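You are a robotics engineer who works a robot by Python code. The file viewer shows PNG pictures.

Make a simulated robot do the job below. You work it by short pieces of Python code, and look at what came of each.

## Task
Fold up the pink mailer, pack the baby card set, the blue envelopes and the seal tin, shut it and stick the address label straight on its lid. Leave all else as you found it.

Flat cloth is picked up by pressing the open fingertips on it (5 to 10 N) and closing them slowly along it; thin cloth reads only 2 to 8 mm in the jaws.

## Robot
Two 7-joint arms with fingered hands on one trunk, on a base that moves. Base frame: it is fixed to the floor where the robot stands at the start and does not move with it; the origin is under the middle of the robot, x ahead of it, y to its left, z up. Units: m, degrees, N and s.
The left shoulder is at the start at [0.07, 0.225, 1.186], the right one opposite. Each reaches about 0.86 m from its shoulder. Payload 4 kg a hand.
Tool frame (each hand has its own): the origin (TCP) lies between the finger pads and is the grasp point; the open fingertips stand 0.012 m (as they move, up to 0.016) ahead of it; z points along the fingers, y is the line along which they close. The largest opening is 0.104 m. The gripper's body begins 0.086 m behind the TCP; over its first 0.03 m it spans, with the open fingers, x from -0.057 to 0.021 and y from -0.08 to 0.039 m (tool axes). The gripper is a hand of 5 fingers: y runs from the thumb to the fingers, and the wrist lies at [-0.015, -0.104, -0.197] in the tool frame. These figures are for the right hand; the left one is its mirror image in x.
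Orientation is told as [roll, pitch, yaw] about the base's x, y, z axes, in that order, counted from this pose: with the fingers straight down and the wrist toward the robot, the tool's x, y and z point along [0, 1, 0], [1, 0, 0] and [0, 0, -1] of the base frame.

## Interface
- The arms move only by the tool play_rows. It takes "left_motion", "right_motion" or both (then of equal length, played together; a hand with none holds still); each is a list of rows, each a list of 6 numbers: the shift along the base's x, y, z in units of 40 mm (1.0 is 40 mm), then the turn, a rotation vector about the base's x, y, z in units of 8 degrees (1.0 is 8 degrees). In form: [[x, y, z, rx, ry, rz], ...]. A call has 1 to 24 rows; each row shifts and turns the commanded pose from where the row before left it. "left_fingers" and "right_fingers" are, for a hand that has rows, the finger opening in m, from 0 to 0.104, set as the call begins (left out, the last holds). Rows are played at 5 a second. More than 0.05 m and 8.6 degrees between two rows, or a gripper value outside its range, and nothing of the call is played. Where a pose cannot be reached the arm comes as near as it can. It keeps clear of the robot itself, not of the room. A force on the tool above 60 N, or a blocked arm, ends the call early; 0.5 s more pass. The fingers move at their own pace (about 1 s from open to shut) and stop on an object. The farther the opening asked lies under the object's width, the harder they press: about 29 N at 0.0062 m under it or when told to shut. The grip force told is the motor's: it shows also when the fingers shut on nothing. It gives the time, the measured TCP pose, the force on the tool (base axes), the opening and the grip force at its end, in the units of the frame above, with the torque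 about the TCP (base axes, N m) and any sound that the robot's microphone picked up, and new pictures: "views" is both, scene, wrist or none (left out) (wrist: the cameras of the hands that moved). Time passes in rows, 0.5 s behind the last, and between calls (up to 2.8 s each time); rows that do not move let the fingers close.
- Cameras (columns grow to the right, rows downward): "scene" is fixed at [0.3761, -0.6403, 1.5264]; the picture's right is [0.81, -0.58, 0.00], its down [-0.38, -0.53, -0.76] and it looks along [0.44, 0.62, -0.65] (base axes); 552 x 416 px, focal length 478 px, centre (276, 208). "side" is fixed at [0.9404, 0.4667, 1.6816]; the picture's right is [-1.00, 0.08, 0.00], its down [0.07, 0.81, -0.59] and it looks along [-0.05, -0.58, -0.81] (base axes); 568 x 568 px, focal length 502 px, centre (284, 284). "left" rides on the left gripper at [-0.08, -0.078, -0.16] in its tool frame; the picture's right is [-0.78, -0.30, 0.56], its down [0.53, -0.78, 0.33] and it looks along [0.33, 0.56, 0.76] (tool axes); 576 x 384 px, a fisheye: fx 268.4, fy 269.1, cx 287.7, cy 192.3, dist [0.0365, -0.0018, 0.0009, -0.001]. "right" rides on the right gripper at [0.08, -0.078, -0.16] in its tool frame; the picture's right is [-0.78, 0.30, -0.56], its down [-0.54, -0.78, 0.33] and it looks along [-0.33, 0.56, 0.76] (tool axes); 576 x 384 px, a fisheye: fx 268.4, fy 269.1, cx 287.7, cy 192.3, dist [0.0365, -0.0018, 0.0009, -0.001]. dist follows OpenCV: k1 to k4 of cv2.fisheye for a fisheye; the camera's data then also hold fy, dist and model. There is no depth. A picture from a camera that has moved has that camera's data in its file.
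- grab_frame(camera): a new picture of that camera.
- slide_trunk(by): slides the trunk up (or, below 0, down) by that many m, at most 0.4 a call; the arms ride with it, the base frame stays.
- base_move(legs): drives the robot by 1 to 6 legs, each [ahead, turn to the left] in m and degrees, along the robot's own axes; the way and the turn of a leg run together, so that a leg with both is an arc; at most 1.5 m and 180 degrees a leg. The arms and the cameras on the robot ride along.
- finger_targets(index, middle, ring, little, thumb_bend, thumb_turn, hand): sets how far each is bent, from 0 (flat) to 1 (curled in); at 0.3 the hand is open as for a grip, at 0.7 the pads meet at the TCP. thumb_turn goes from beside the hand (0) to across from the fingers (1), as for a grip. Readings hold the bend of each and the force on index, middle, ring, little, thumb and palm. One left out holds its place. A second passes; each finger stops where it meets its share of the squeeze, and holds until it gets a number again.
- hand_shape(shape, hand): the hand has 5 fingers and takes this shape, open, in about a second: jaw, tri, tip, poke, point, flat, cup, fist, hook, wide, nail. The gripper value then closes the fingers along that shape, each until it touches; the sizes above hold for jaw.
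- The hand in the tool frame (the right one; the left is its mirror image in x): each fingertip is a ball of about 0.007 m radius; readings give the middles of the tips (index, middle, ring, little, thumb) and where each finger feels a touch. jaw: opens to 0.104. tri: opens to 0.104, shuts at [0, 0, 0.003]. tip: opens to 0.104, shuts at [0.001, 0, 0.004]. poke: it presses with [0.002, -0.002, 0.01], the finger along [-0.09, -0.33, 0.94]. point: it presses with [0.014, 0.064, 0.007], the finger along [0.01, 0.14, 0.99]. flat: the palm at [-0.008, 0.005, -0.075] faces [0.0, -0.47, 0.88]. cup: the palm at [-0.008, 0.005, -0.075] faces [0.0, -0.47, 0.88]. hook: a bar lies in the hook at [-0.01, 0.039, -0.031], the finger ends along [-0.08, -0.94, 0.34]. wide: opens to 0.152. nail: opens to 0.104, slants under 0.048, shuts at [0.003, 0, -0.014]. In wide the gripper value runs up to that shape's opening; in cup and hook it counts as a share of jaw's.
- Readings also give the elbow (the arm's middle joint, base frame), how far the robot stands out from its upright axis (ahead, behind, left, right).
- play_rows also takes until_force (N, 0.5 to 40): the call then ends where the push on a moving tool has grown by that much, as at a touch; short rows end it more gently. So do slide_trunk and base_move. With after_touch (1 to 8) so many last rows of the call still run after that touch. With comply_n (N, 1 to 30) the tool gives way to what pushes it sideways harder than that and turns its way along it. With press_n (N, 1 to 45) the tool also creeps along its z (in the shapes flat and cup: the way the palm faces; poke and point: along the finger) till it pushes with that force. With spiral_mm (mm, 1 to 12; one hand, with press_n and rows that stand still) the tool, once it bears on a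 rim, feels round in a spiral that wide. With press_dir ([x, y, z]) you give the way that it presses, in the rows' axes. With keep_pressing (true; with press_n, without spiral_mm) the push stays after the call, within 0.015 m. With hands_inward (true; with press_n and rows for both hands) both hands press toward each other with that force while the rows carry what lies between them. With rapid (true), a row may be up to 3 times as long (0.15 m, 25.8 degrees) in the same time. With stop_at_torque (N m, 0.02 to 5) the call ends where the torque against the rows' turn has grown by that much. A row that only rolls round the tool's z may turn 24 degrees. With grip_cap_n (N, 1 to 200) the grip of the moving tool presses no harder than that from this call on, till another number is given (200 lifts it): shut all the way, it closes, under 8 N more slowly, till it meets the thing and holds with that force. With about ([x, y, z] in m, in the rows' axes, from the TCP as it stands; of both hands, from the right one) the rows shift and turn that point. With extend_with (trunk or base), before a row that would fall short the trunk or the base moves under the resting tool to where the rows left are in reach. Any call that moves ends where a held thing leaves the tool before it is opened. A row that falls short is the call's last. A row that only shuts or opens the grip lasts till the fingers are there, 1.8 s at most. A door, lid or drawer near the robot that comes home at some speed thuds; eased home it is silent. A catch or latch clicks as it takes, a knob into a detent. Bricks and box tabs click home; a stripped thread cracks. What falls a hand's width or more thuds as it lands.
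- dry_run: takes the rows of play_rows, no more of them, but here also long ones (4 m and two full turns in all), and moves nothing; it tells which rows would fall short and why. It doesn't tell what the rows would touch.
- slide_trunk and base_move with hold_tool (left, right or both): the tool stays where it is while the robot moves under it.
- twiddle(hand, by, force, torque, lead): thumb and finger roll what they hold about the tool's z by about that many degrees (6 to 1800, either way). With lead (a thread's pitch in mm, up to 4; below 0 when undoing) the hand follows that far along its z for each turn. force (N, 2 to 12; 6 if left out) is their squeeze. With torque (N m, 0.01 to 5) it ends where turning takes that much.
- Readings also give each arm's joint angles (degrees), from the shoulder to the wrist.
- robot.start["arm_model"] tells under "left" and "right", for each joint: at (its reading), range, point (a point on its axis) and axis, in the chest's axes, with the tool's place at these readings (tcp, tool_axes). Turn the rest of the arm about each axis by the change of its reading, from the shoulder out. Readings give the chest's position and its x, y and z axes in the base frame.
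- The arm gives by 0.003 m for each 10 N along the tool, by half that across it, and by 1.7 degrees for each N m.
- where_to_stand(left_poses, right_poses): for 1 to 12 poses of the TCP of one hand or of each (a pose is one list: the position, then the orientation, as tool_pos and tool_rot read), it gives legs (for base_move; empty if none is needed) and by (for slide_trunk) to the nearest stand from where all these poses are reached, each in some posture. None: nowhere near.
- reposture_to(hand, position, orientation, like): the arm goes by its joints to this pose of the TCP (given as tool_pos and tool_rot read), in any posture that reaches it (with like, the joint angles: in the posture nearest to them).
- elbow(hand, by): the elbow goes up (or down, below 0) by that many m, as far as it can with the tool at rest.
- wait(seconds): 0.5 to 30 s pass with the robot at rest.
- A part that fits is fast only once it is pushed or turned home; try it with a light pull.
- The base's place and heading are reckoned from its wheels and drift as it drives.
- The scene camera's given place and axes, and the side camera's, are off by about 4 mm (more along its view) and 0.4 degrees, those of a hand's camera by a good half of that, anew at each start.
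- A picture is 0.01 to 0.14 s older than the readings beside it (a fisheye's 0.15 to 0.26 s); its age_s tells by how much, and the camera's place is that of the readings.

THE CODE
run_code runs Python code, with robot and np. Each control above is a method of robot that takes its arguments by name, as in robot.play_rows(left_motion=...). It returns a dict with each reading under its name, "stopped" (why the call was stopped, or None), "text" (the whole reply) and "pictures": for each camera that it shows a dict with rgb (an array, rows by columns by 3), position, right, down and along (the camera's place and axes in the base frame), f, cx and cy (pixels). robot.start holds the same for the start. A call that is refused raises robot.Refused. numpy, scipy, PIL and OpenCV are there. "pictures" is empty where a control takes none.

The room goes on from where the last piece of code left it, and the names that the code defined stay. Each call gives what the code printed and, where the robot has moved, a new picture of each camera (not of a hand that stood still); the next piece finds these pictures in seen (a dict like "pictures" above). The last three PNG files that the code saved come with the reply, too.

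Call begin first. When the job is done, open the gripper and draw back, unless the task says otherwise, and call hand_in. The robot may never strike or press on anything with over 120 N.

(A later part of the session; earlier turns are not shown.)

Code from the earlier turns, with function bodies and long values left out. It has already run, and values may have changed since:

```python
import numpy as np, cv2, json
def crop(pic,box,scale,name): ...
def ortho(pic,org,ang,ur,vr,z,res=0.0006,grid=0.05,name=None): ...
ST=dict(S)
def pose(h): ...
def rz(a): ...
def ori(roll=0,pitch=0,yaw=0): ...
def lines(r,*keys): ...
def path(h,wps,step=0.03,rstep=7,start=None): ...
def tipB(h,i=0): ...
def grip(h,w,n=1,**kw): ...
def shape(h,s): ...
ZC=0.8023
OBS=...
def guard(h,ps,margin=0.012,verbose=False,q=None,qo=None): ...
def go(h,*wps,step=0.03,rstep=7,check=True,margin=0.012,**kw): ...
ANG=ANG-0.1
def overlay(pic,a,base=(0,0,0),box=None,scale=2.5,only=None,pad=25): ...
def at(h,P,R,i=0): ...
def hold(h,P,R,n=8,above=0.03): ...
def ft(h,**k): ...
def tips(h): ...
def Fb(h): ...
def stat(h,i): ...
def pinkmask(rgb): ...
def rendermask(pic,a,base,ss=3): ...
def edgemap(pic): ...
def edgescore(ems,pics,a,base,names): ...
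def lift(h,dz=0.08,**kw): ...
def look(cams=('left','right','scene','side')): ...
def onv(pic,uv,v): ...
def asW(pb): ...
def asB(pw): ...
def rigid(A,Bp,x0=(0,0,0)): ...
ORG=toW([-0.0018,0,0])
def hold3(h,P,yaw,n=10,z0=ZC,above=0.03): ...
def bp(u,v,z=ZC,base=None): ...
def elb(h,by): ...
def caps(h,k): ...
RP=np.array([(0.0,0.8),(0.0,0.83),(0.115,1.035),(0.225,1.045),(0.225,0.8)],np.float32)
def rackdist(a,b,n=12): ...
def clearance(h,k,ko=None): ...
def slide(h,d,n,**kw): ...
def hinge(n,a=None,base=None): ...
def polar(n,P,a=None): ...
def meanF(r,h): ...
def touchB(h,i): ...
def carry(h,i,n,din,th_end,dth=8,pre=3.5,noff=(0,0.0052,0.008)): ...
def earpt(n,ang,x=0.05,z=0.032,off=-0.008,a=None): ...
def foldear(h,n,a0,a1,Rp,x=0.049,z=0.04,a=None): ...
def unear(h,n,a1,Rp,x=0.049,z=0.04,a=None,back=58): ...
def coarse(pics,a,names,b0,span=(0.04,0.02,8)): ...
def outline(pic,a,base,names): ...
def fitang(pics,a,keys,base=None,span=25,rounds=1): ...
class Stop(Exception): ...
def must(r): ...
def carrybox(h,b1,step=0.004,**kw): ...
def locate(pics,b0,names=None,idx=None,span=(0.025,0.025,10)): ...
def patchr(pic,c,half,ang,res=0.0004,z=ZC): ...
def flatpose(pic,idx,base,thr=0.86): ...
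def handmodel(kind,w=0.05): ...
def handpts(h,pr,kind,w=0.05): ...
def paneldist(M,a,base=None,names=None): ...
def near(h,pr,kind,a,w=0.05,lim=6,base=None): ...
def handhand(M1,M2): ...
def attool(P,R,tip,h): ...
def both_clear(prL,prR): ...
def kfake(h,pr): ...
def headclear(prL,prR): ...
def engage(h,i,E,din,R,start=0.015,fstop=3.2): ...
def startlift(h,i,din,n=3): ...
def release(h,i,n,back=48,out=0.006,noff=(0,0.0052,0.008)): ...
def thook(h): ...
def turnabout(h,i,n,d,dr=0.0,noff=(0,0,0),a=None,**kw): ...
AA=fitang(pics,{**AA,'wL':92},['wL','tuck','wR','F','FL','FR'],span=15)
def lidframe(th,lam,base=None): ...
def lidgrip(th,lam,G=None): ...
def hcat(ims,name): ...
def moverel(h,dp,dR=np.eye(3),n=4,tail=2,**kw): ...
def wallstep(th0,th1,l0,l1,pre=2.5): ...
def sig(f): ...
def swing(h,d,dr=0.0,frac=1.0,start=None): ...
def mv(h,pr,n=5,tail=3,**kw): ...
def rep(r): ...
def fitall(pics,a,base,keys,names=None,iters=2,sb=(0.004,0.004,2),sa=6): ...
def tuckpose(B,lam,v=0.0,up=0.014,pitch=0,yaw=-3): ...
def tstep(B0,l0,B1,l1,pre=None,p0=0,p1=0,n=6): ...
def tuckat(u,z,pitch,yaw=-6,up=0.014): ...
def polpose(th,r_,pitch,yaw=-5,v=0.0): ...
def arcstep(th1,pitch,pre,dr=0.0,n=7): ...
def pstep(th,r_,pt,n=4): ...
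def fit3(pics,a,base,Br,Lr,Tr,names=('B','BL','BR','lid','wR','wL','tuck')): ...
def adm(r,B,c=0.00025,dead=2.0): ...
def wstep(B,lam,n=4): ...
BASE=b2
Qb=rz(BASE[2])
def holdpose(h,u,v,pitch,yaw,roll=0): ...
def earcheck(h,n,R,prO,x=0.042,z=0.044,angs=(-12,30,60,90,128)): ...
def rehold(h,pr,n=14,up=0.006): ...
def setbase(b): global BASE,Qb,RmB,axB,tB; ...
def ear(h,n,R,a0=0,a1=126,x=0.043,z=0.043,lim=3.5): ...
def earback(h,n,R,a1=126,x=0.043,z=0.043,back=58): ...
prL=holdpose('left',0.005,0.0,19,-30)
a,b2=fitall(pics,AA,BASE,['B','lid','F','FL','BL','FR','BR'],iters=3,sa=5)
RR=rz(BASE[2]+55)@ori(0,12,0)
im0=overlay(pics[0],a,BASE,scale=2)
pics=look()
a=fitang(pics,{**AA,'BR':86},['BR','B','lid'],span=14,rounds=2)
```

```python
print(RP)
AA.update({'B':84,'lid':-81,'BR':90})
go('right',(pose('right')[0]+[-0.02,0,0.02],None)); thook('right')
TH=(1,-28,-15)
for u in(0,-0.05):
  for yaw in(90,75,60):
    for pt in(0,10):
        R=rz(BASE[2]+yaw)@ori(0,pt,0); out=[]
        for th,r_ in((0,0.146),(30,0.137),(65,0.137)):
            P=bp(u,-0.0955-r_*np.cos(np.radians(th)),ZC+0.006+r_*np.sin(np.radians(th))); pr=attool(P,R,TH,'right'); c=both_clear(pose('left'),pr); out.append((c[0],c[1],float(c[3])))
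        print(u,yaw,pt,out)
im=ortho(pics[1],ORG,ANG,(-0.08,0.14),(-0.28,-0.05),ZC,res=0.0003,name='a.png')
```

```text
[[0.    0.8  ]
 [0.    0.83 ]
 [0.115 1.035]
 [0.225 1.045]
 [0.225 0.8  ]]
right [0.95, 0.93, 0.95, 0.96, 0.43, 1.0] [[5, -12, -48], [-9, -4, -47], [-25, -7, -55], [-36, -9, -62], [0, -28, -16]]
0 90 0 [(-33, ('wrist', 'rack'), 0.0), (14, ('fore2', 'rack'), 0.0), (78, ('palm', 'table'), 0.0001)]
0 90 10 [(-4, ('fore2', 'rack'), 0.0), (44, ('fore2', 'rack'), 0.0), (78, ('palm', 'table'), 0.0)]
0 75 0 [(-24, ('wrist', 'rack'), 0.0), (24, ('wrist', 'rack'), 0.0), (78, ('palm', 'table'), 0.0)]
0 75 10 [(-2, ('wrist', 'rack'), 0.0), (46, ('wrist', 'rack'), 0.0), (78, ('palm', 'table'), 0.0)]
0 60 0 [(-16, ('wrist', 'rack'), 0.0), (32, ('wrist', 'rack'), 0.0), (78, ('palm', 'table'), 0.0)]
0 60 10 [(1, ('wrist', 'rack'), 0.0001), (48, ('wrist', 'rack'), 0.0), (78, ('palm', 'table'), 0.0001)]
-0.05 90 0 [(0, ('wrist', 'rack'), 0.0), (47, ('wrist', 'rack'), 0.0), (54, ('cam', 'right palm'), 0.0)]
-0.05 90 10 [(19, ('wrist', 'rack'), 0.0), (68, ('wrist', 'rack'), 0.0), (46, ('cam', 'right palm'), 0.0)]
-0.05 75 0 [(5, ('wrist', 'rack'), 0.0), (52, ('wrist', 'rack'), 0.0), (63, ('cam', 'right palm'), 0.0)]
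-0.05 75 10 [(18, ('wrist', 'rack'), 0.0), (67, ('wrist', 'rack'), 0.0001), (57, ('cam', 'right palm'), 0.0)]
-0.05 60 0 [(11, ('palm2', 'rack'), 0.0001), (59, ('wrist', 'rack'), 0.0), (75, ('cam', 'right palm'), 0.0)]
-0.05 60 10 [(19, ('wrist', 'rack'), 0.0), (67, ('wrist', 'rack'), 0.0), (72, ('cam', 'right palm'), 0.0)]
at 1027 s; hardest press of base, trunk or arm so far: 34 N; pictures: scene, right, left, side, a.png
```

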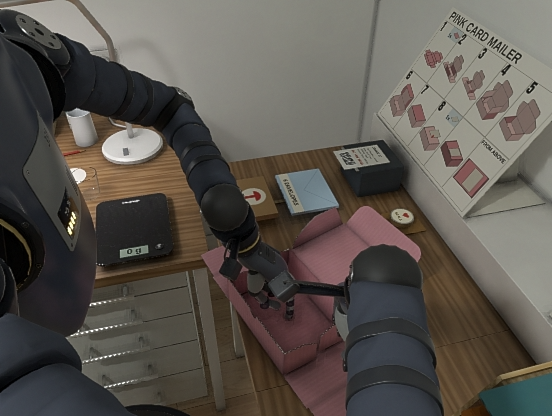

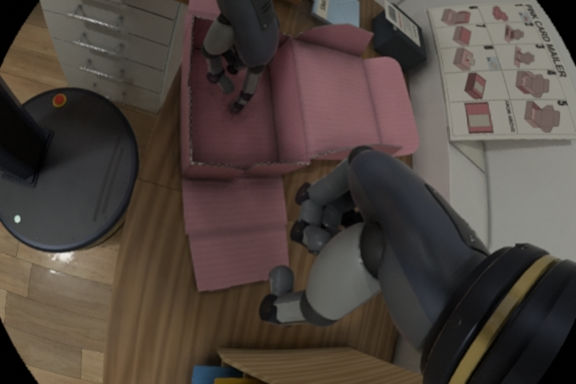

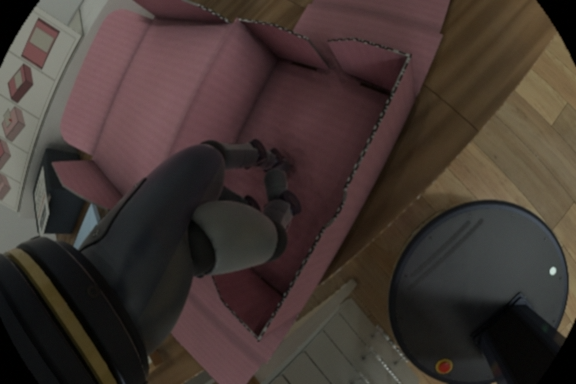

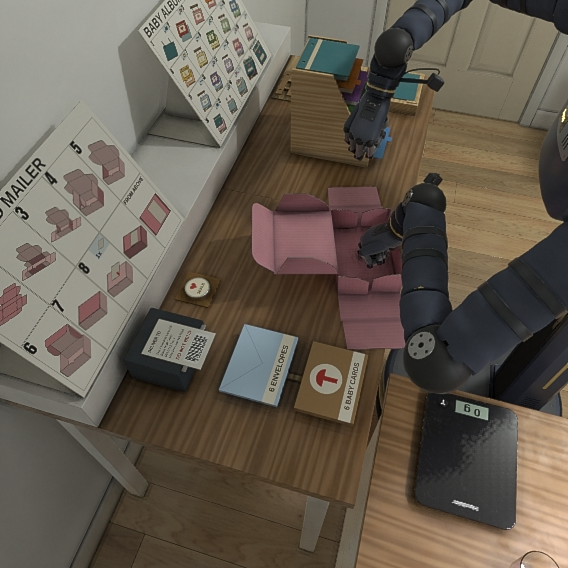

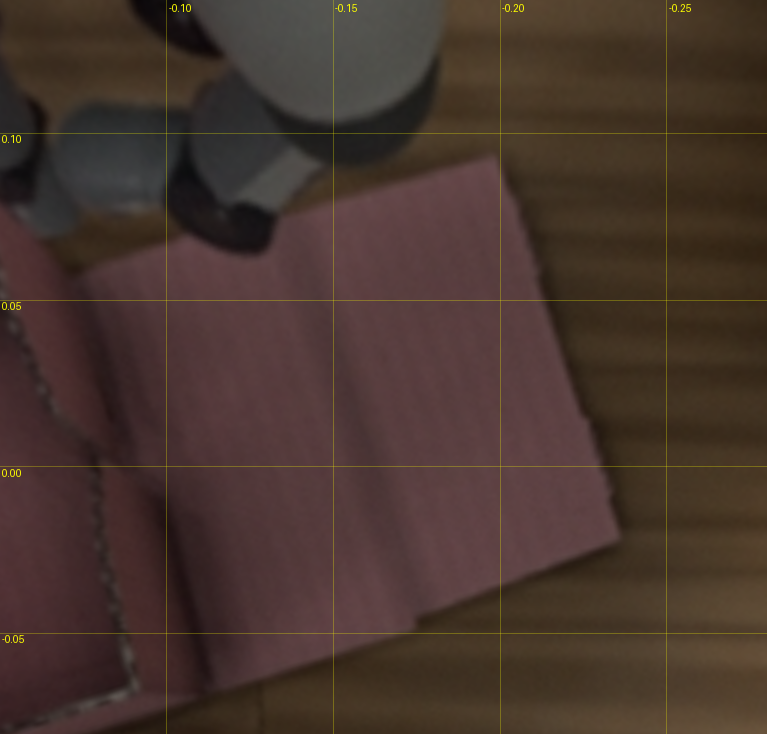

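```python
def sz(side,s,z,u=0.0): return bp(u,side*(0.0955-s),ZC-0.001+z)
def rollpt(O,ph,d,off=0.008):
    o=np.radians(O); e=lambda a:np.array([-np.cos(a),np.sin(a)])
    H=0.064*e(o)+0.0055*e(o+np.radians(ph/2)); a=o+np.radians(ph); return H+d*e(a)+off*np.array([-np.sin(a),-np.cos(a)])
def rollpose(h,O,ph,d,w,pitch,u=-0.012,off=0.008):
    side=1 if h=='left' else -1; R=rz(BASE[2]-90*side)@ori(0,pitch,0); s,z=rollpt(O,ph,d,off)
    return attool(sz(side,s,z,u),R,(0,w*500+7,4),h)
RS=[(50,15,0.04,0.04,-12),(70,25,0.04,0.04,-12),(90,35,0.042,0.04,-12),(90,65,0.045,0.04,-12),(90,90,0.045,0.044,-14),(90,115,0.044,0.044,-14),(90,135,0.043,0.036,-10),(90,157,0.043,0.023,-4),(90,180,0.043,0.007,2)]
for hv,yw,pt,rl in((-0.03,20,15,0),(-0.035,30,15,0),(-0.045,45,10,0)):
    prR=holdpose('right',0.005,hv,pt,yw,rl); print(hv,yw,near('right',prR,'point',AA,lim=10))
    o=[]
    for O,ph,d,w,pt_ in RS:
        pr=rollpose('left',O,ph,d,w,pt_); c=both_clear(pr,prR); o.append((c[0],handhand(handpts('left',pr,'jaw',w),handpts('right',prR,'point')),float(c[2])))
    print(o)
for O,ph,d,w,pt_ in RS:
    pr=rollpose('left',O,ph,d,w,pt_); print(O,ph,np.round(rollpt(O,ph,d),4),{k:(float(v[0]),v[1]) for k,v in near('left',pr,'jaw',{**AA,'OL':O,'IL':ph,'BL':90},w=w,lim=5).items()})
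```

```text
-0.03 20 {'base': (np.float64(-1.5), 'I3.0'), 'F': (np.float64(9.4), 'T1.0'), 'FR': (np.float64(-0.2), 'L2.0'), 'BR': (np.float64(5.8), 'L1.0')}
[(78, 171, 0.0), (78, 132, 0.0), (78, 86, 0.0001), (74, 63, 0.0001), (76, 54, 0.0), (78, 55, 0.0002), (78, 59, 0.0), (73, 62, 0.0), (71, 70, 0.0)]
-0.035 30 {'base': (np.float64(-1.5), 'I3.0'), 'FR': (np.float64(-3.5), 'R2.0'), 'BR': (np.float64(1.6), 'L1.0')}
[(78, 177, 0.0), (78, 138, 0.0), (78, 93, 0.0001), (78, 70, 0.0001), (78, 61, 0.0), (78, 61, 0.0002), (78, 64, 0.0), (78, 67, 0.0), (77, 75, 0.0)]
-0.045 45 {'base': (np.float64(-1.5), 'I3.0'), 'FR': (np.float64(-7.4), 'M2.2'), 'BR': (np.float64(-8.4), 'R1.2')}
[(76, 194, 0.0), (76, 156, 0.0), (76, 111, 0.0001), (76, 88, 0.0001), (76, 78, 0.0), (76, 74, 0.0002), (76, 76, 0.0), (76, 80, 0.0), (76, 87, 0.0)]
50 15 [-0.0682  0.0865] {'IL': (-7.8, 'R2.7')}
70 25 [-0.0271  0.1061] {'IL': (-8.5, 'R2.0')}
90 35 [0.0192 0.1082] {'IL': (-3.3, 'M2.0')}
90 65 [0.0404 0.0949] {'IL': (-0.5, 'I3.0')}
90 90 [0.0489 0.0759] {'OL': (-0.9, 'T3.0'), 'IL': (-0.5, 'M3.0')}
90 115 [0.0479 0.0556] {'FL': (4.3, 'T3.0'), 'OL': (0.1, 'T3.0'), 'IL': (-0.5, 'M3.0')}
90 135 [0.0411 0.0414] {'FL': (3.9, 'T3.0'), 'OL': (-0.2, 'T3.0'), 'IL': (-0.5, 'M3.0')}
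90 157 [0.0296 0.0286] {'FL': (3.1, 'T3.0'), 'OL': (-1.1, 'T3.0'), 'IL': (-0.5, 'M3.0')}
90 180 [0.0135 0.021 ] {'FL': (1.0, 'I3.0'), 'BL': (3.8, 'R3.0'), 'OL': (-1.0, 'T3.0'), 'IL': (-0.5, 'M3.0')}
at 1027 s; hardest press of base, trunk or arm so far: 34 N; pictures: none, as the robot has not moved
```

```python
lift('left',0.1); go('left',(np.array([-0.06,0.2,0.96]),rz(BASE[2]-90)@ori(0,-5,0)),step=0.025)
shape('right','point'); thook('left')
prR=holdpose('right',0.005,-0.015,15,22)
go('right',(prR[0]+[0,0,0.1],prR[1]),step=0.025); tips('right'); hold('right',bp(0.005,-0.015),prR[1],n=12)
pics=look(); a,b2=fitall(pics,AA,BASE,['B','lid','F','FL','BL','FR','BR'],iters=3,sa=5)
hcat([overlay(p,a,b2,scale=2) for p in pics[:2]],'a.png')
```

```text
left [0.95, 0.93, 0.95, 0.96, 0.42, 1.0] [[-5, -12, -50], [9, -4, -48], [24, -7, -56], [36, -9, -61], [-2, -28, -15]]
right [0.29, 1.0, 1.0, 1.0, 0.99, 0.87] [[14, 62, 0], [-10, -7, -59], [-25, -10, -62], [-38, -9, -67], [19, 31, -26]]
hold [-0.0222 -0.0142  0.8084] [-2.2 -3.  12.5] [12.8, 0.1, 0.0, 0.0, 0.0, 0.1]
[-0.0335 -0.0035 18.    ] {'B': 84.0, 'lid': -81.0, 'F': 91.0, 'FL': 92.0, 'BL': 82.0, 'FR': 96.0, 'BR': 95.0}
at 1047 s; hardest press of base, trunk or arm so far: 34 N; pictures: scene, right, left, side, a.png
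```

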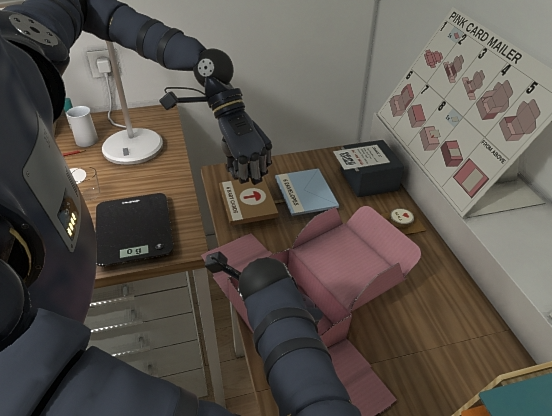

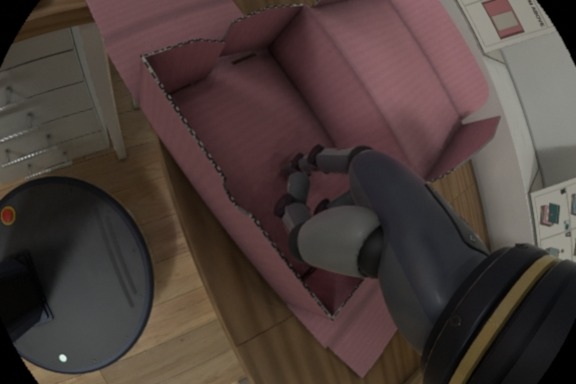

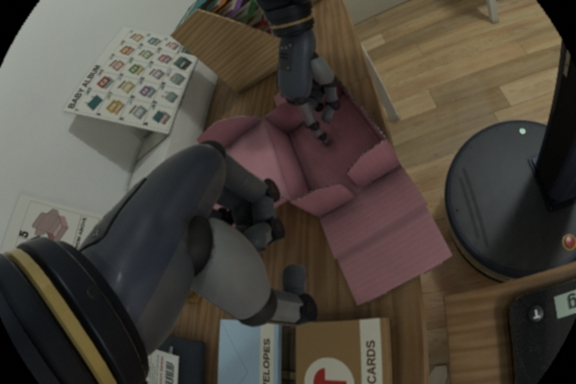

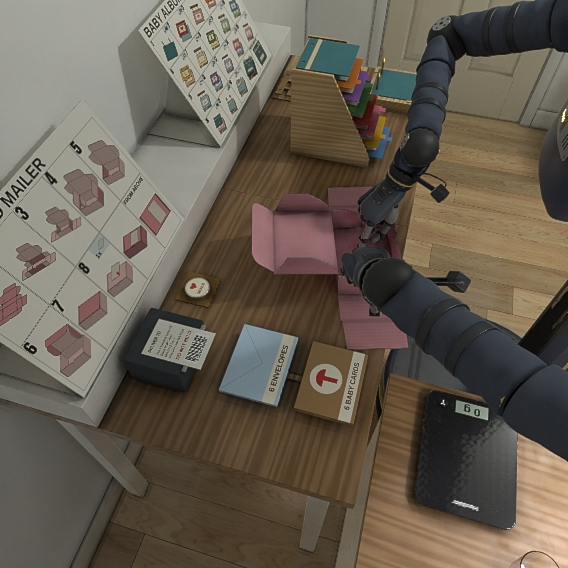

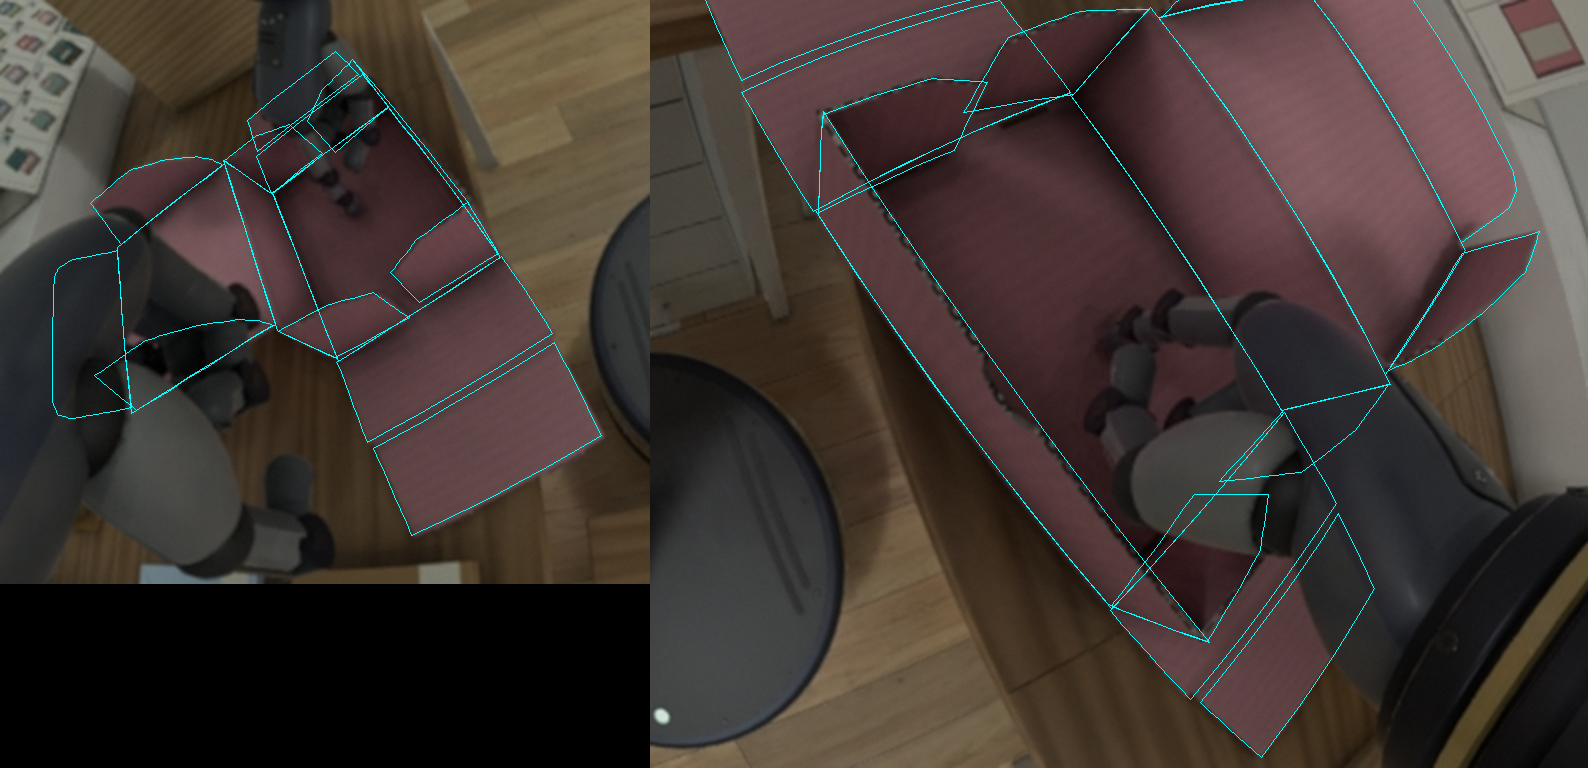

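```python
setbase((-0.0337,-0.0033,18.0)); AA.update({'B':84,'lid':-81,'F':90.5,'BL':82})
def boxclear(M,lo,hi):
    d=np.linalg.norm(np.maximum(0,np.maximum(np.array(lo)-M[:,:3],M[:,:3]-np.array(hi))),axis=1)-M[:,3]; return round(d.min()*1000)
def hookpose(h,O,ph,d,pitch,u=-0.045,off=0.0085):
    side=1 if h=='left' else -1; R=rz(BASE[2]-90*side)@ori(0,pitch,0); s,z=rollpt(O,ph,d,off)
    return attool(sz(side,s,z,u),R,TH,h)
HSQ=[(0,0,0.078,-20,0.012),(0,0,0.048,-20,0.012),(0,0,0.048,-20,0.0085),(20,4,0.048,-20,0.0085),(45,8,0.048,-16,0.0085),(70,12,0.048,-8,0.0085),(90,15,0.048,0,0.0085),(90,45,0.048,5,0.0085),(90,70,0.048,10,0.0085)]
for O,ph,d,pt,off in HSQ:
    pr=hookpose('left',O,ph,d,pt,off=off); M=handpts('left',pr,'thook')
    print(O,ph,np.round(pr[0],3),both_clear(pr,pose('right'))[:3],'hh',handhand(M,handpts('right',pose('right'),'point')),'items',boxclear(M,*OBS['items']),'table',boxclear(M,(-0.1165,-1,0.77),(0.35,0.52,0.8005)),{k:(float(v[0]),v[1]) for k,v in near('left',pr,'thook',{**AA,'OL':O,'IL':ph},lim=5).items()})
```

```text
0 0 [-0.141  0.184  0.785] (35, ('palm2', 'items'), np.float64(0.0)) hh 193 items 30 table 10 {'IL': (3.3, 'I2.0')}
0 0 [-0.132  0.156  0.785] (40, ('palm2', 'items'), np.float64(0.0)) hh 164 items 40 table 8 {'IL': (1.4, 'T1.5')}
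0 0 [-0.132  0.156  0.788] (43, ('palm2', 'items'), np.float64(0.0)) hh 164 items 43 table 11 {'IL': (-0.0, 'T3.0')}
20 4 [-0.13   0.151  0.832] (77, ('palm', 'table'), np.float64(0.0)) hh 163 items 68 table 36 {'IL': (0.0, 'T3.0')}
45 8 [-0.122  0.125  0.877] (77, ('palm', 'table'), np.float64(0.0001)) hh 134 items 94 table 77 {'IL': (-0.0, 'T3.0')}
70 12 [-0.108  0.082  0.902] (58, ('palm', 'right cam'), np.float64(0.0)) hh 89 items 138 table 105 {'IL': (-0.0, 'T3.0')}
90 15 [-0.095  0.043  0.904] (24, ('palm', 'right cam'), np.float64(0.0001)) hh 43 items 175 table 111 {'IL': (-0.0, 'T3.0')}
90 45 [-0.088  0.02   0.893] (20, ('palm', 'right cam'), np.float64(0.0)) hh 14 items 192 table 102 {'IL': (-0.0, 'T3.0')}
90 70 [-0.083  0.007  0.875] (-1, ('palm', 'right palm'), np.float64(0.0002)) hh -4 items 200 table 86 {'IL': (0.0, 'T3.0')}
at 1047 s; hardest press of base, trunk or arm so far: 34 N; pictures: none, as the robot has not moved
```

```python
pr=hookpose('left',0,0,0.078,-20,off=0.012)
go('left',(pr[0]+[0,0,0.09],pr[1]),step=0.02); must(go('left',pr,step=0.01,until_force=2.5))
must(go('left',hookpose('left',0,0,0.048,-20,off=0.012),step=0.006,until_force=2.5)); stat('left',4)
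def hk(h,O,ph,d,pt,n=6,**kw):
    pr=hookpose(h,O,ph,d,pt,**kw); assert guard(h,path(h,[pr],0.02,5),0.008)
    r=must(mv(h,pr,n=n)); print(O,ph,np.round(meanF(r,h)@Qb,1),ST[h+'_finger forces'][:5],ST.get(h+'_touch',[0]*5)[4])
    if max(ST[h+'_finger forces'])>5: raise Stop('force')
hk('left',10,2,0.048,-20); hk('left',22,4,0.048,-20)
pics=look(); a=fitang(pics,{**AA,'OL':22,'IL':4},['OL','IL'],span=20,rounds=2)
hcat([overlay(p,a,BASE,scale=2) for p in pics[:2]],'a.png')
```

```text
STOPPED: stopped in row 5 (left hand): the force on the tool changed by as much as was asked; the commanded pose now lies on the row's line, as far along as the tool got
Traceback (most recent call last):
  File "code133", line 4, in <module>
    must(go('left',hookpose('left',0,0,0.048,-20,off=0.012),step=0.006,until_force=2.5)); stat('left',4)
    ~~~~^^^^^^^^^^^^^^^^^^^^^^^^^^^^^^^^^^^^^^^^^^^^^^^^^^^^^^^^^^^^^^^^^^^^^^^^^^^^^^^^
  File "code65", line 20, in must
    if r['stopped']: raise Stop(r['stopped'])
                     ^^^^^^^^^^^^^^^^^^^^^^^^
Stop: stopped in row 5 (left hand): the force on the tool changed by as much as was asked; the commanded pose now lies on the row's line, as far along as the tool got
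at 1056 s; hardest press of base, trunk or arm so far: 34 N; pictures: scene, left, side
```

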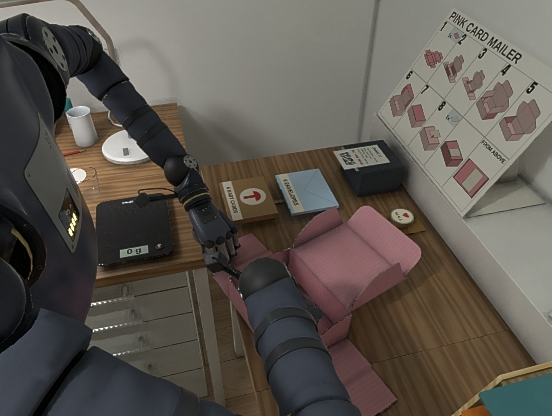

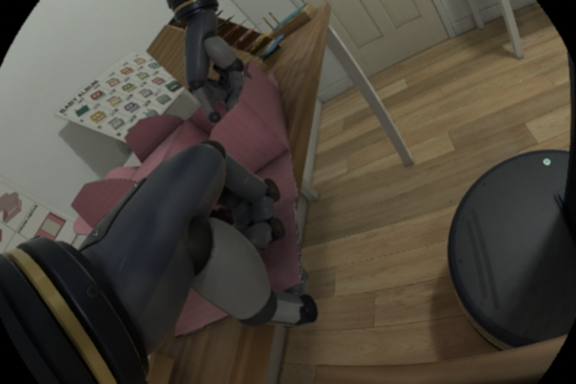

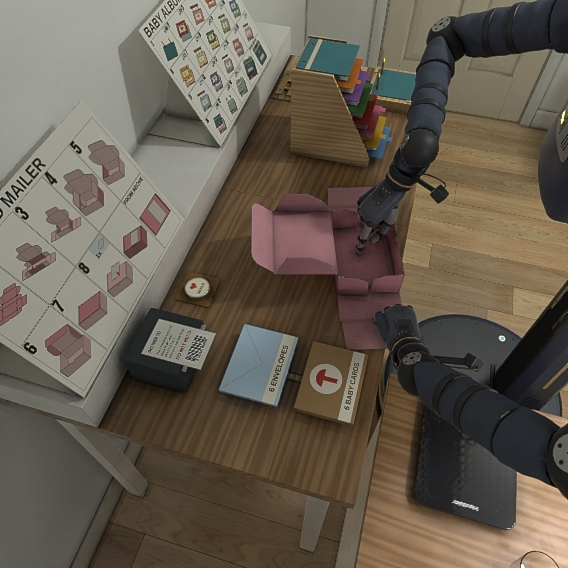

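```python
stat('left',4); print(ST['left_touch'], Qb.T@(tipB('left',4)-np.array([*BASE[:2],0])))
def hk(h,O,ph,d,pt,n=6,**kw):
    pr=hookpose(h,O,ph,d,pt,**kw); assert guard(h,path(h,[pr],0.02,5),0.008)
    r=must(mv(h,pr,n=n)); print(O,ph,np.round(meanF(r,h)@Qb,1),ST[h+'_finger forces'][:5],ST.get(h+'_touch',[0]*5)[4])
    if max(ST[h+'_finger forces'])>5: raise Stop('force')
hk('left',2,0,0.052,-20,n=2); hk('left',12,2,0.052,-20); hk('left',24,4,0.051,-20)
pics=look(); a=fitang(pics,{**AA,'OL':24,'IL':4},['OL','IL'],span=20,rounds=2)
hcat([overlay(p,a,BASE,scale=2) for p in pics[:2]],'a.png')
```

```text
left [-0.1435  0.1871  0.7892] [-1.   1.7  0.8] [0.0, 0.1, 0.1, 0.1, 2.4, 0.0]
[None, None, None, None, [0.0013, -0.041, -0.0305]] [-0.04560651  0.21505247  0.78924019]
2 0 [ 0.1  0.1 -0.1] [0.0, 0.0, 0.0, 0.0, 0.1] [0.0013, -0.041, -0.0305]
12 2 [-0.3  0.1 -0. ] [0.0, 0.0, 0.1, 0.0, 0.3] [0.0013, -0.041, -0.0305]
24 4 [ 0.1 -0.1 -0.2] [0.0, 0.0, 0.0, 0.0, 0.5] [-0.0024, -0.0238, -0.0194]
{'OL': 23.0, 'IL': 7.0}
at 1061 s; hardest press of base, trunk or arm so far: 34 N; pictures: scene, left, side, a.png
```

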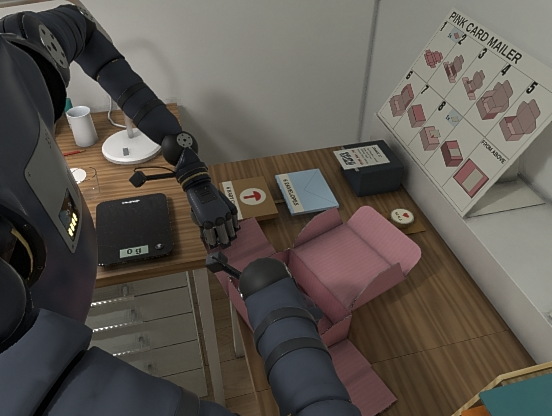

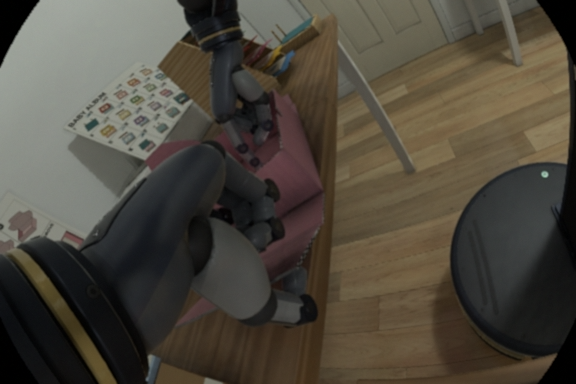

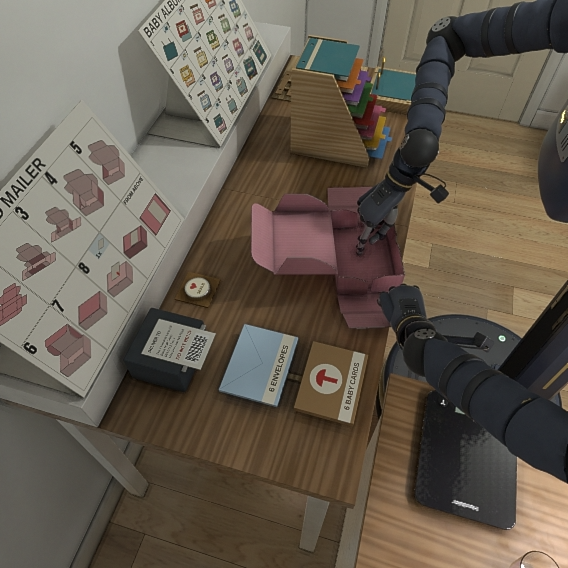

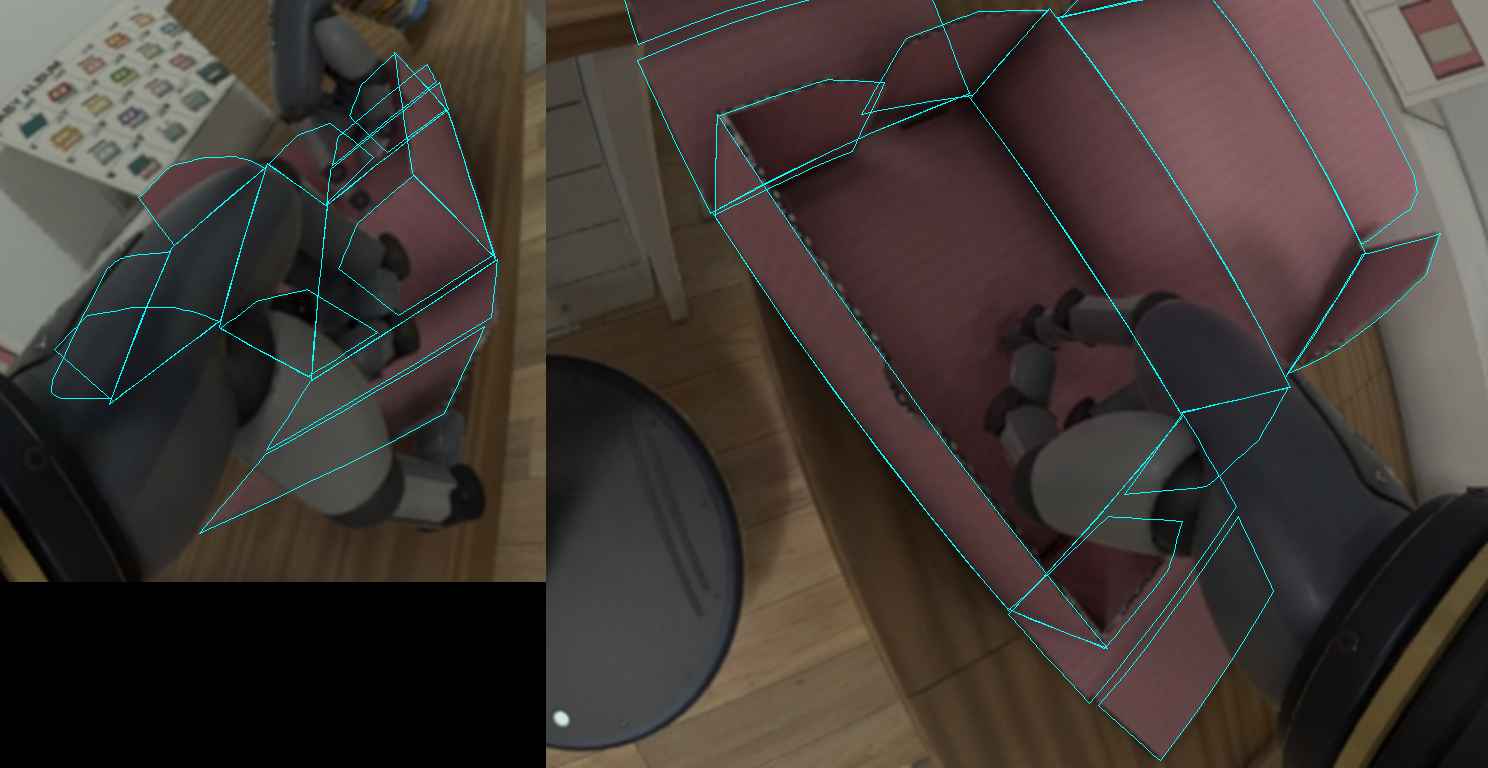

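```python
for O,ph,d,pt in((38,7,0.05,-18),(52,10,0.049,-15),(66,12,0.048,-11),(80,14,0.048,-7),(90,18,0.048,-4),(90,30,0.048,-2)): hk('left',O,ph,d,pt)
pics=look(); a=fitang(pics,{**AA,'OL':89,'IL':32,'BL':90},['OL','IL','BL','B','FL'],span=14,rounds=2)
hcat([overlay(p,a,BASE,scale=2) for p in pics[:2]],'a.png')
```

```text
38 7 [ 0.4  0.  -0.1] [0.0, 0.0, 0.0, 0.0, 0.4] [-0.0017, -0.0214, -0.018]
52 10 [-0.   0.1 -0.5] [0.0, 0.0, 0.0, 0.1, 0.5] [-0.0019, -0.021, -0.0156]
66 12 [ 0.3  0.3 -0.2] [0.0, 0.0, 0.1, 0.0, 0.5] [-0.0026, -0.021, -0.0138]
80 14 [-0.3  0.3 -0.4] [0.0, 0.1, 0.0, 0.1, 0.4] [-0.0015, -0.0211, -0.0129]
90 18 [0.2 0.7 0. ] [0.1, 0.0, 0.1, 0.0, 0.8] [0.0024, -0.0234, -0.0065]
90 30 [-0.2  0.8  0. ] [0.1, 0.0, 0.1, 0.1, 0.8] [0.002, -0.023, -0.0071]
{'OL': 90.0, 'IL': 32.0, 'BL': 64.0, 'B': 83.0, 'FL': 95.0}
at 1074 s; hardest press of base, trunk or arm so far: 34 N; pictures: scene, left, side, a.png
```

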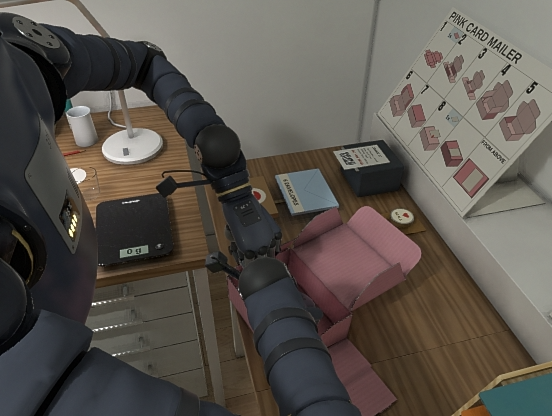

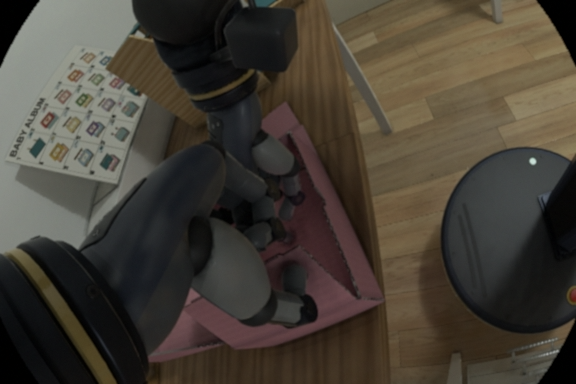

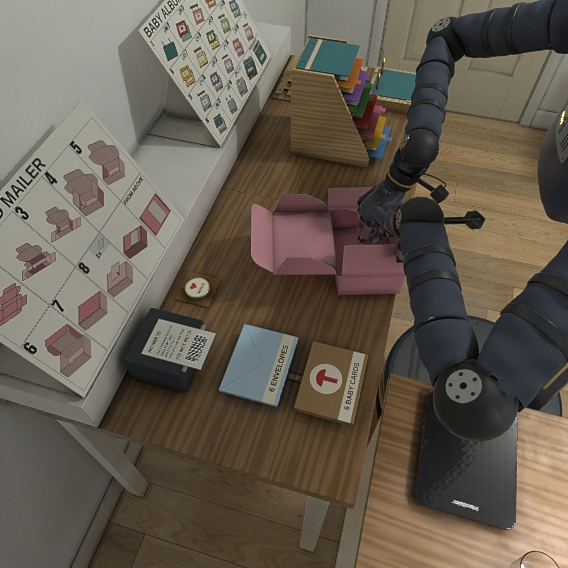

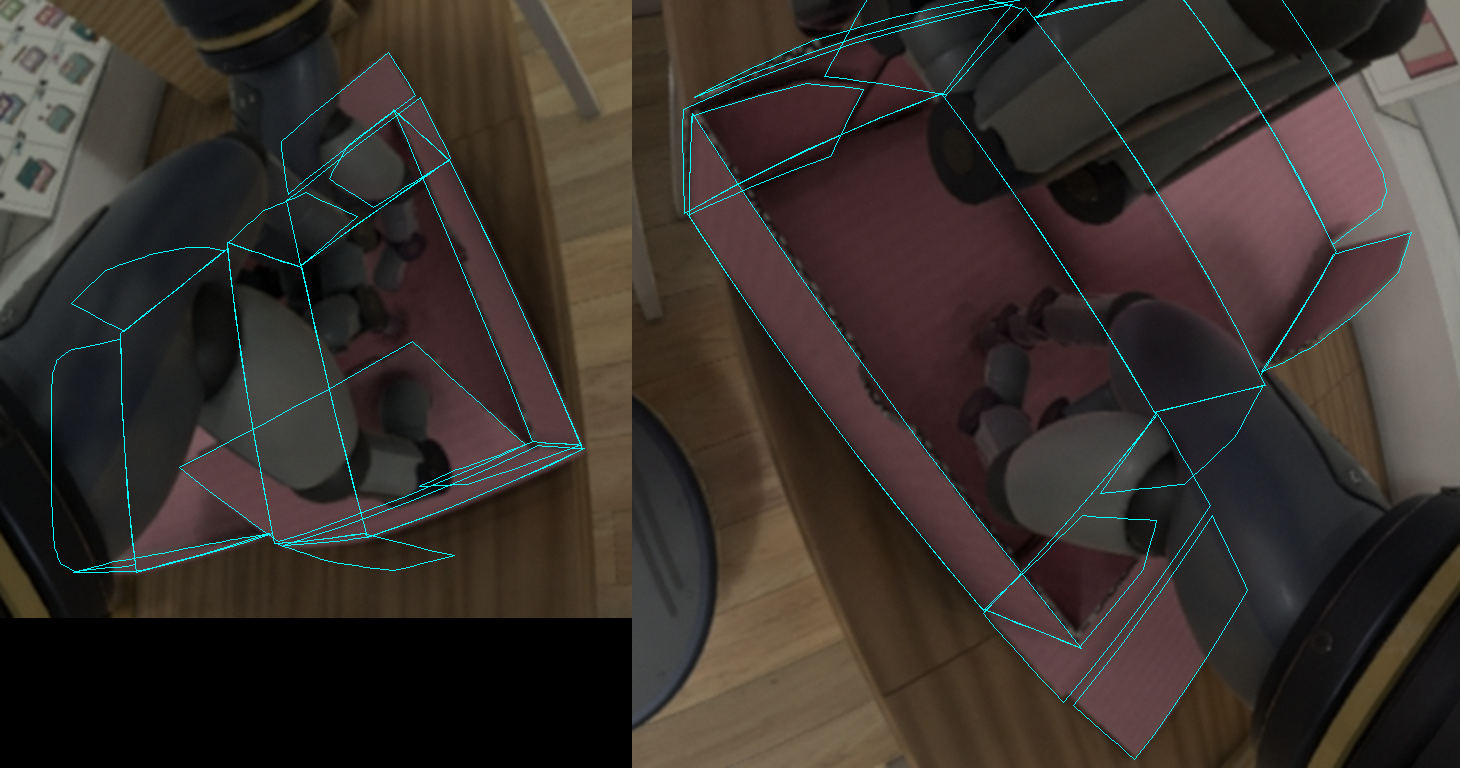

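```python
for O,ph,d,pt in((85,15,0.048,-5),(65,10,0.05,-8),(45,5,0.054,-10)): hk('left',O,ph,d,pt)
p,R=pose('left'); go('left',(p+Qb@np.array([0,0.035,0.0]),None),(p+Qb@np.array([0.02,0.05,0.09]),None),step=0.012)
shape('left','jaw'); grip('left',0.04,6,grip_cap_n=200)
pics=look(); a=dict(AA); ems=[np.minimum(edgemap(p),0.7) for p in pics]
def fitflap(pics,a,sn,Or,Ir):
    ems=[np.minimum(edgemap(p),0.7) for p in pics]
    c=sorted([(edgescore(ems,pics,{**a,'O'+sn:O,'I'+sn:I},BASE,['O'+sn,'I'+sn]),O,I) for O in Or for I in Ir],reverse=True); print([(round(s),o,i) for s,o,i in c[:4]]); return {**a,'O'+sn:c[0][1],'I'+sn:c[0][2]}
a=fitflap(pics,AA,'L',range(30,80,2),range(-10,40,2))
hcat([overlay(p,a,BASE,scale=2) for p in pics[:2]],'a.png')
```

```text
85 15 [0.1 0.3 0. ] [0.0, 0.0, 0.0, 0.0, 0.2] [0.0023, -0.023, -0.0074]
65 10 [-0.1  0.1 -0.1] [0.0, 0.1, 0.0, 0.0, 0.0] [0.0023, -0.023, -0.0074]
45 5 [-0.1 -0.   0.1] [0.0, 0.0, 0.1, 0.0, 0.0] [0.0023, -0.023, -0.0074]
[(313, 58, -8), (312, 56, -4), (312, 58, -6), (312, 56, -2)]
at 1086 s; hardest press of base, trunk or arm so far: 34 N; pictures: scene, right, left, side, a.png
```

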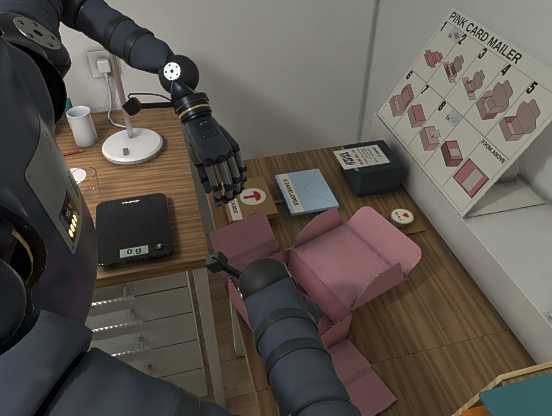

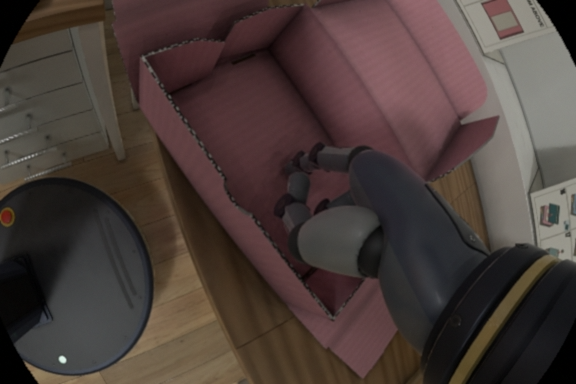

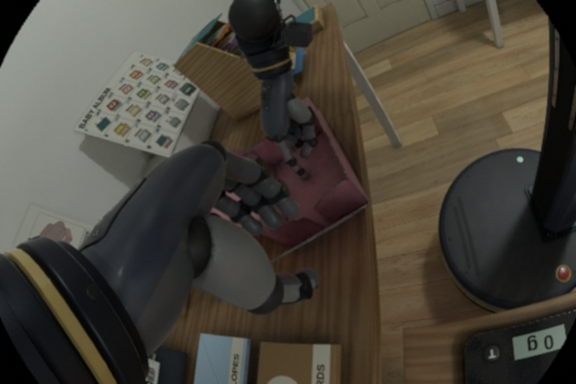

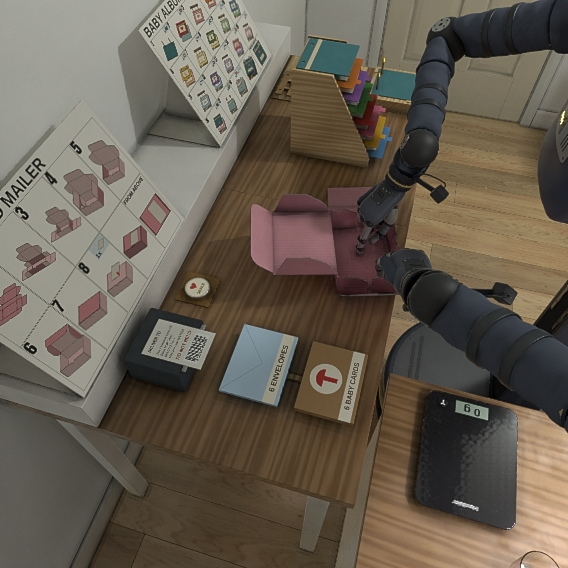

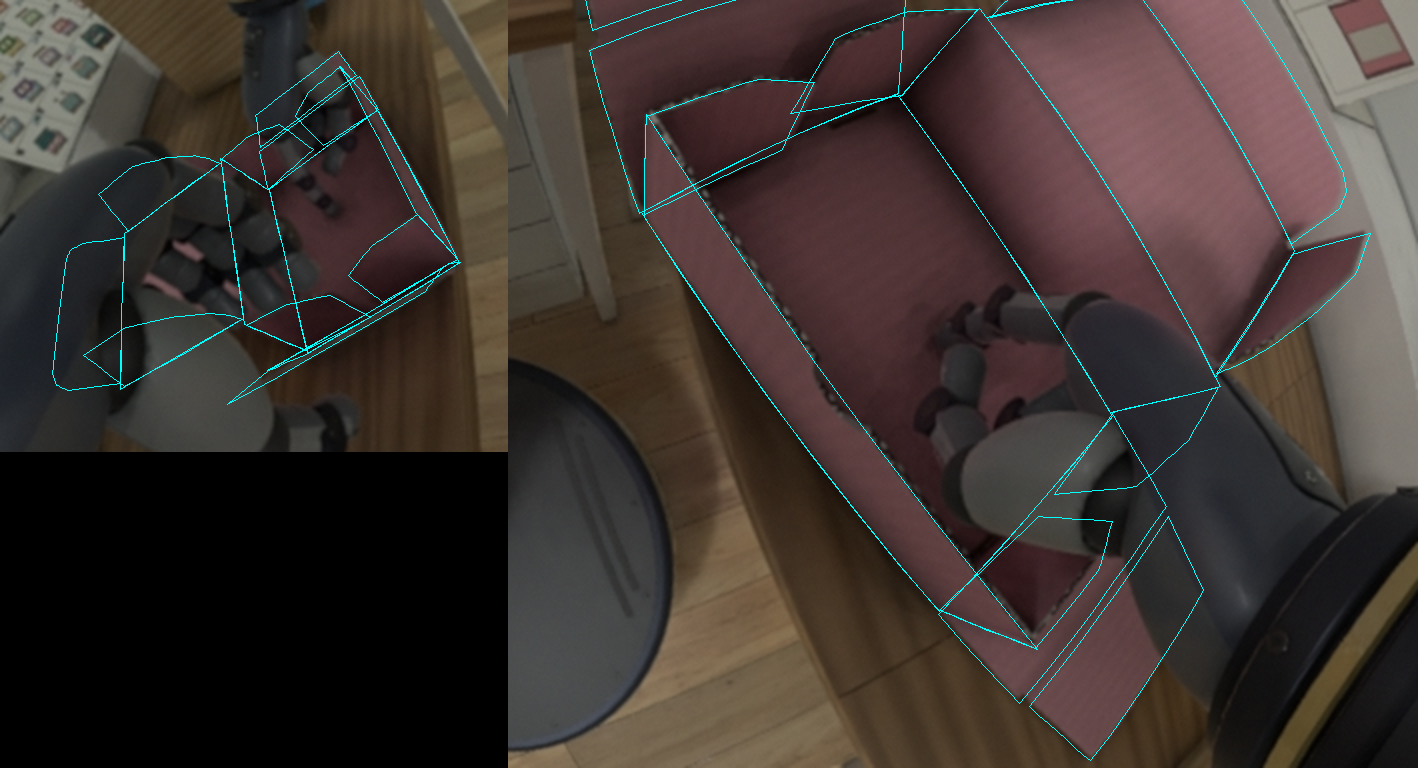

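```python
def rl(h,O,ph,d,w,pt,off=0.008,n=6,lim=6,**kw):
    pr=rollpose(h,O,ph,d,w,pt,off=off); assert guard(h,path(h,[pr],0.02,5),0.008)
    if abs(w-WNOW[h])>1e-4: kw[h+'_fingers']=w; WNOW[h]=w
    r=must(mv(h,pr,n=n,**kw)); oh='left' if h=='right' else 'right'
    print(O,ph,np.round(meanF(r,h)@Qb,1),ST[h+'_finger forces'][:5],'w',ST[h+'_gripper_width'],'other',np.round(meanF(r,oh)@Qb,1)); lines(r,'click','sound','heard')
    if np.linalg.norm(meanF(r,h))>lim: raise Stop('force')
    return r
WNOW={'left':0.04,'right':0.04}
pr=rollpose('left',50,0,0.046,0.04,-14,off=0.032)
go('left',(pr[0]+[0,0,0.05]+Qb@np.array([0,0.005,0]),pr[1]),step=0.02); must(go('left',pr,step=0.01,until_force=2.5))
for q_ in((55,0,0.044,0.04,-14,0.022),(72,4,0.044,0.04,-14,0.018),(88,12,0.044,0.04,-14,0.014),(90,35,0.045,0.04,-14,0.011),(90,55,0.045,0.048,-15,0.008),(90,75,0.045,0.048,-16,0.008),(90,92,0.045,0.048,-16,0.008)): rl('left',*q_)
pics=look(); a=fitflap(pics,{**AA,'BL':90},'L',range(76,96,2),range(70,120,2))
hcat([overlay(p,a,BASE,scale=2) for p in pics[:2]],'a.png'); crop(pics[3],(310,200,440,330),5,'b.png')
```

```text
55 0 [-0.2  0.4 -0.2] [0.0, 0.0, 0.0, 0.1, 0.0] w 0.0394 other [-0.5 -1.1 12.5]
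72 4 [0.2 0.1 0.1] [0.0, 0.1, 0.0, 0.1, 0.0] w 0.0393 other [-0.8 -0.8 12.9]
88 12 [ 0.1  0.3 -0.1] [0.0, 0.2, 0.0, 0.1, 0.1] w 0.0393 other [-0.1 -0.7 11.4]
90 35 [0.2 0.4 0.3] [0.0, 0.8, 0.0, 0.0, 0.0] w 0.0403 other [ 0.  -0.5 12. ]
90 55 [-0.2  0.7  1.1] [1.2, 0.1, 0.1, 0.1, 0.0] w 0.0476 other [ 0.3 -0.4 11.5]
90 75 [ 0.3 -0.   0.8] [1.1, 0.0, 0.0, 0.0, 0.1] w 0.0479 other [ 0.2 -0.8 12. ]
90 92 [0.1 0.4 1. ] [0.0, 0.6, 0.1, 0.0, 0.3] w 0.0476 other [ 0.3  0.1 11.4]
[(277, 90, 92), (276, 90, 90), (273, 90, 106), (272, 90, 102)]
at 1104 s; hardest press of base, trunk or arm so far: 34 N; pictures: scene, right, left, side, a.png, b.png
```

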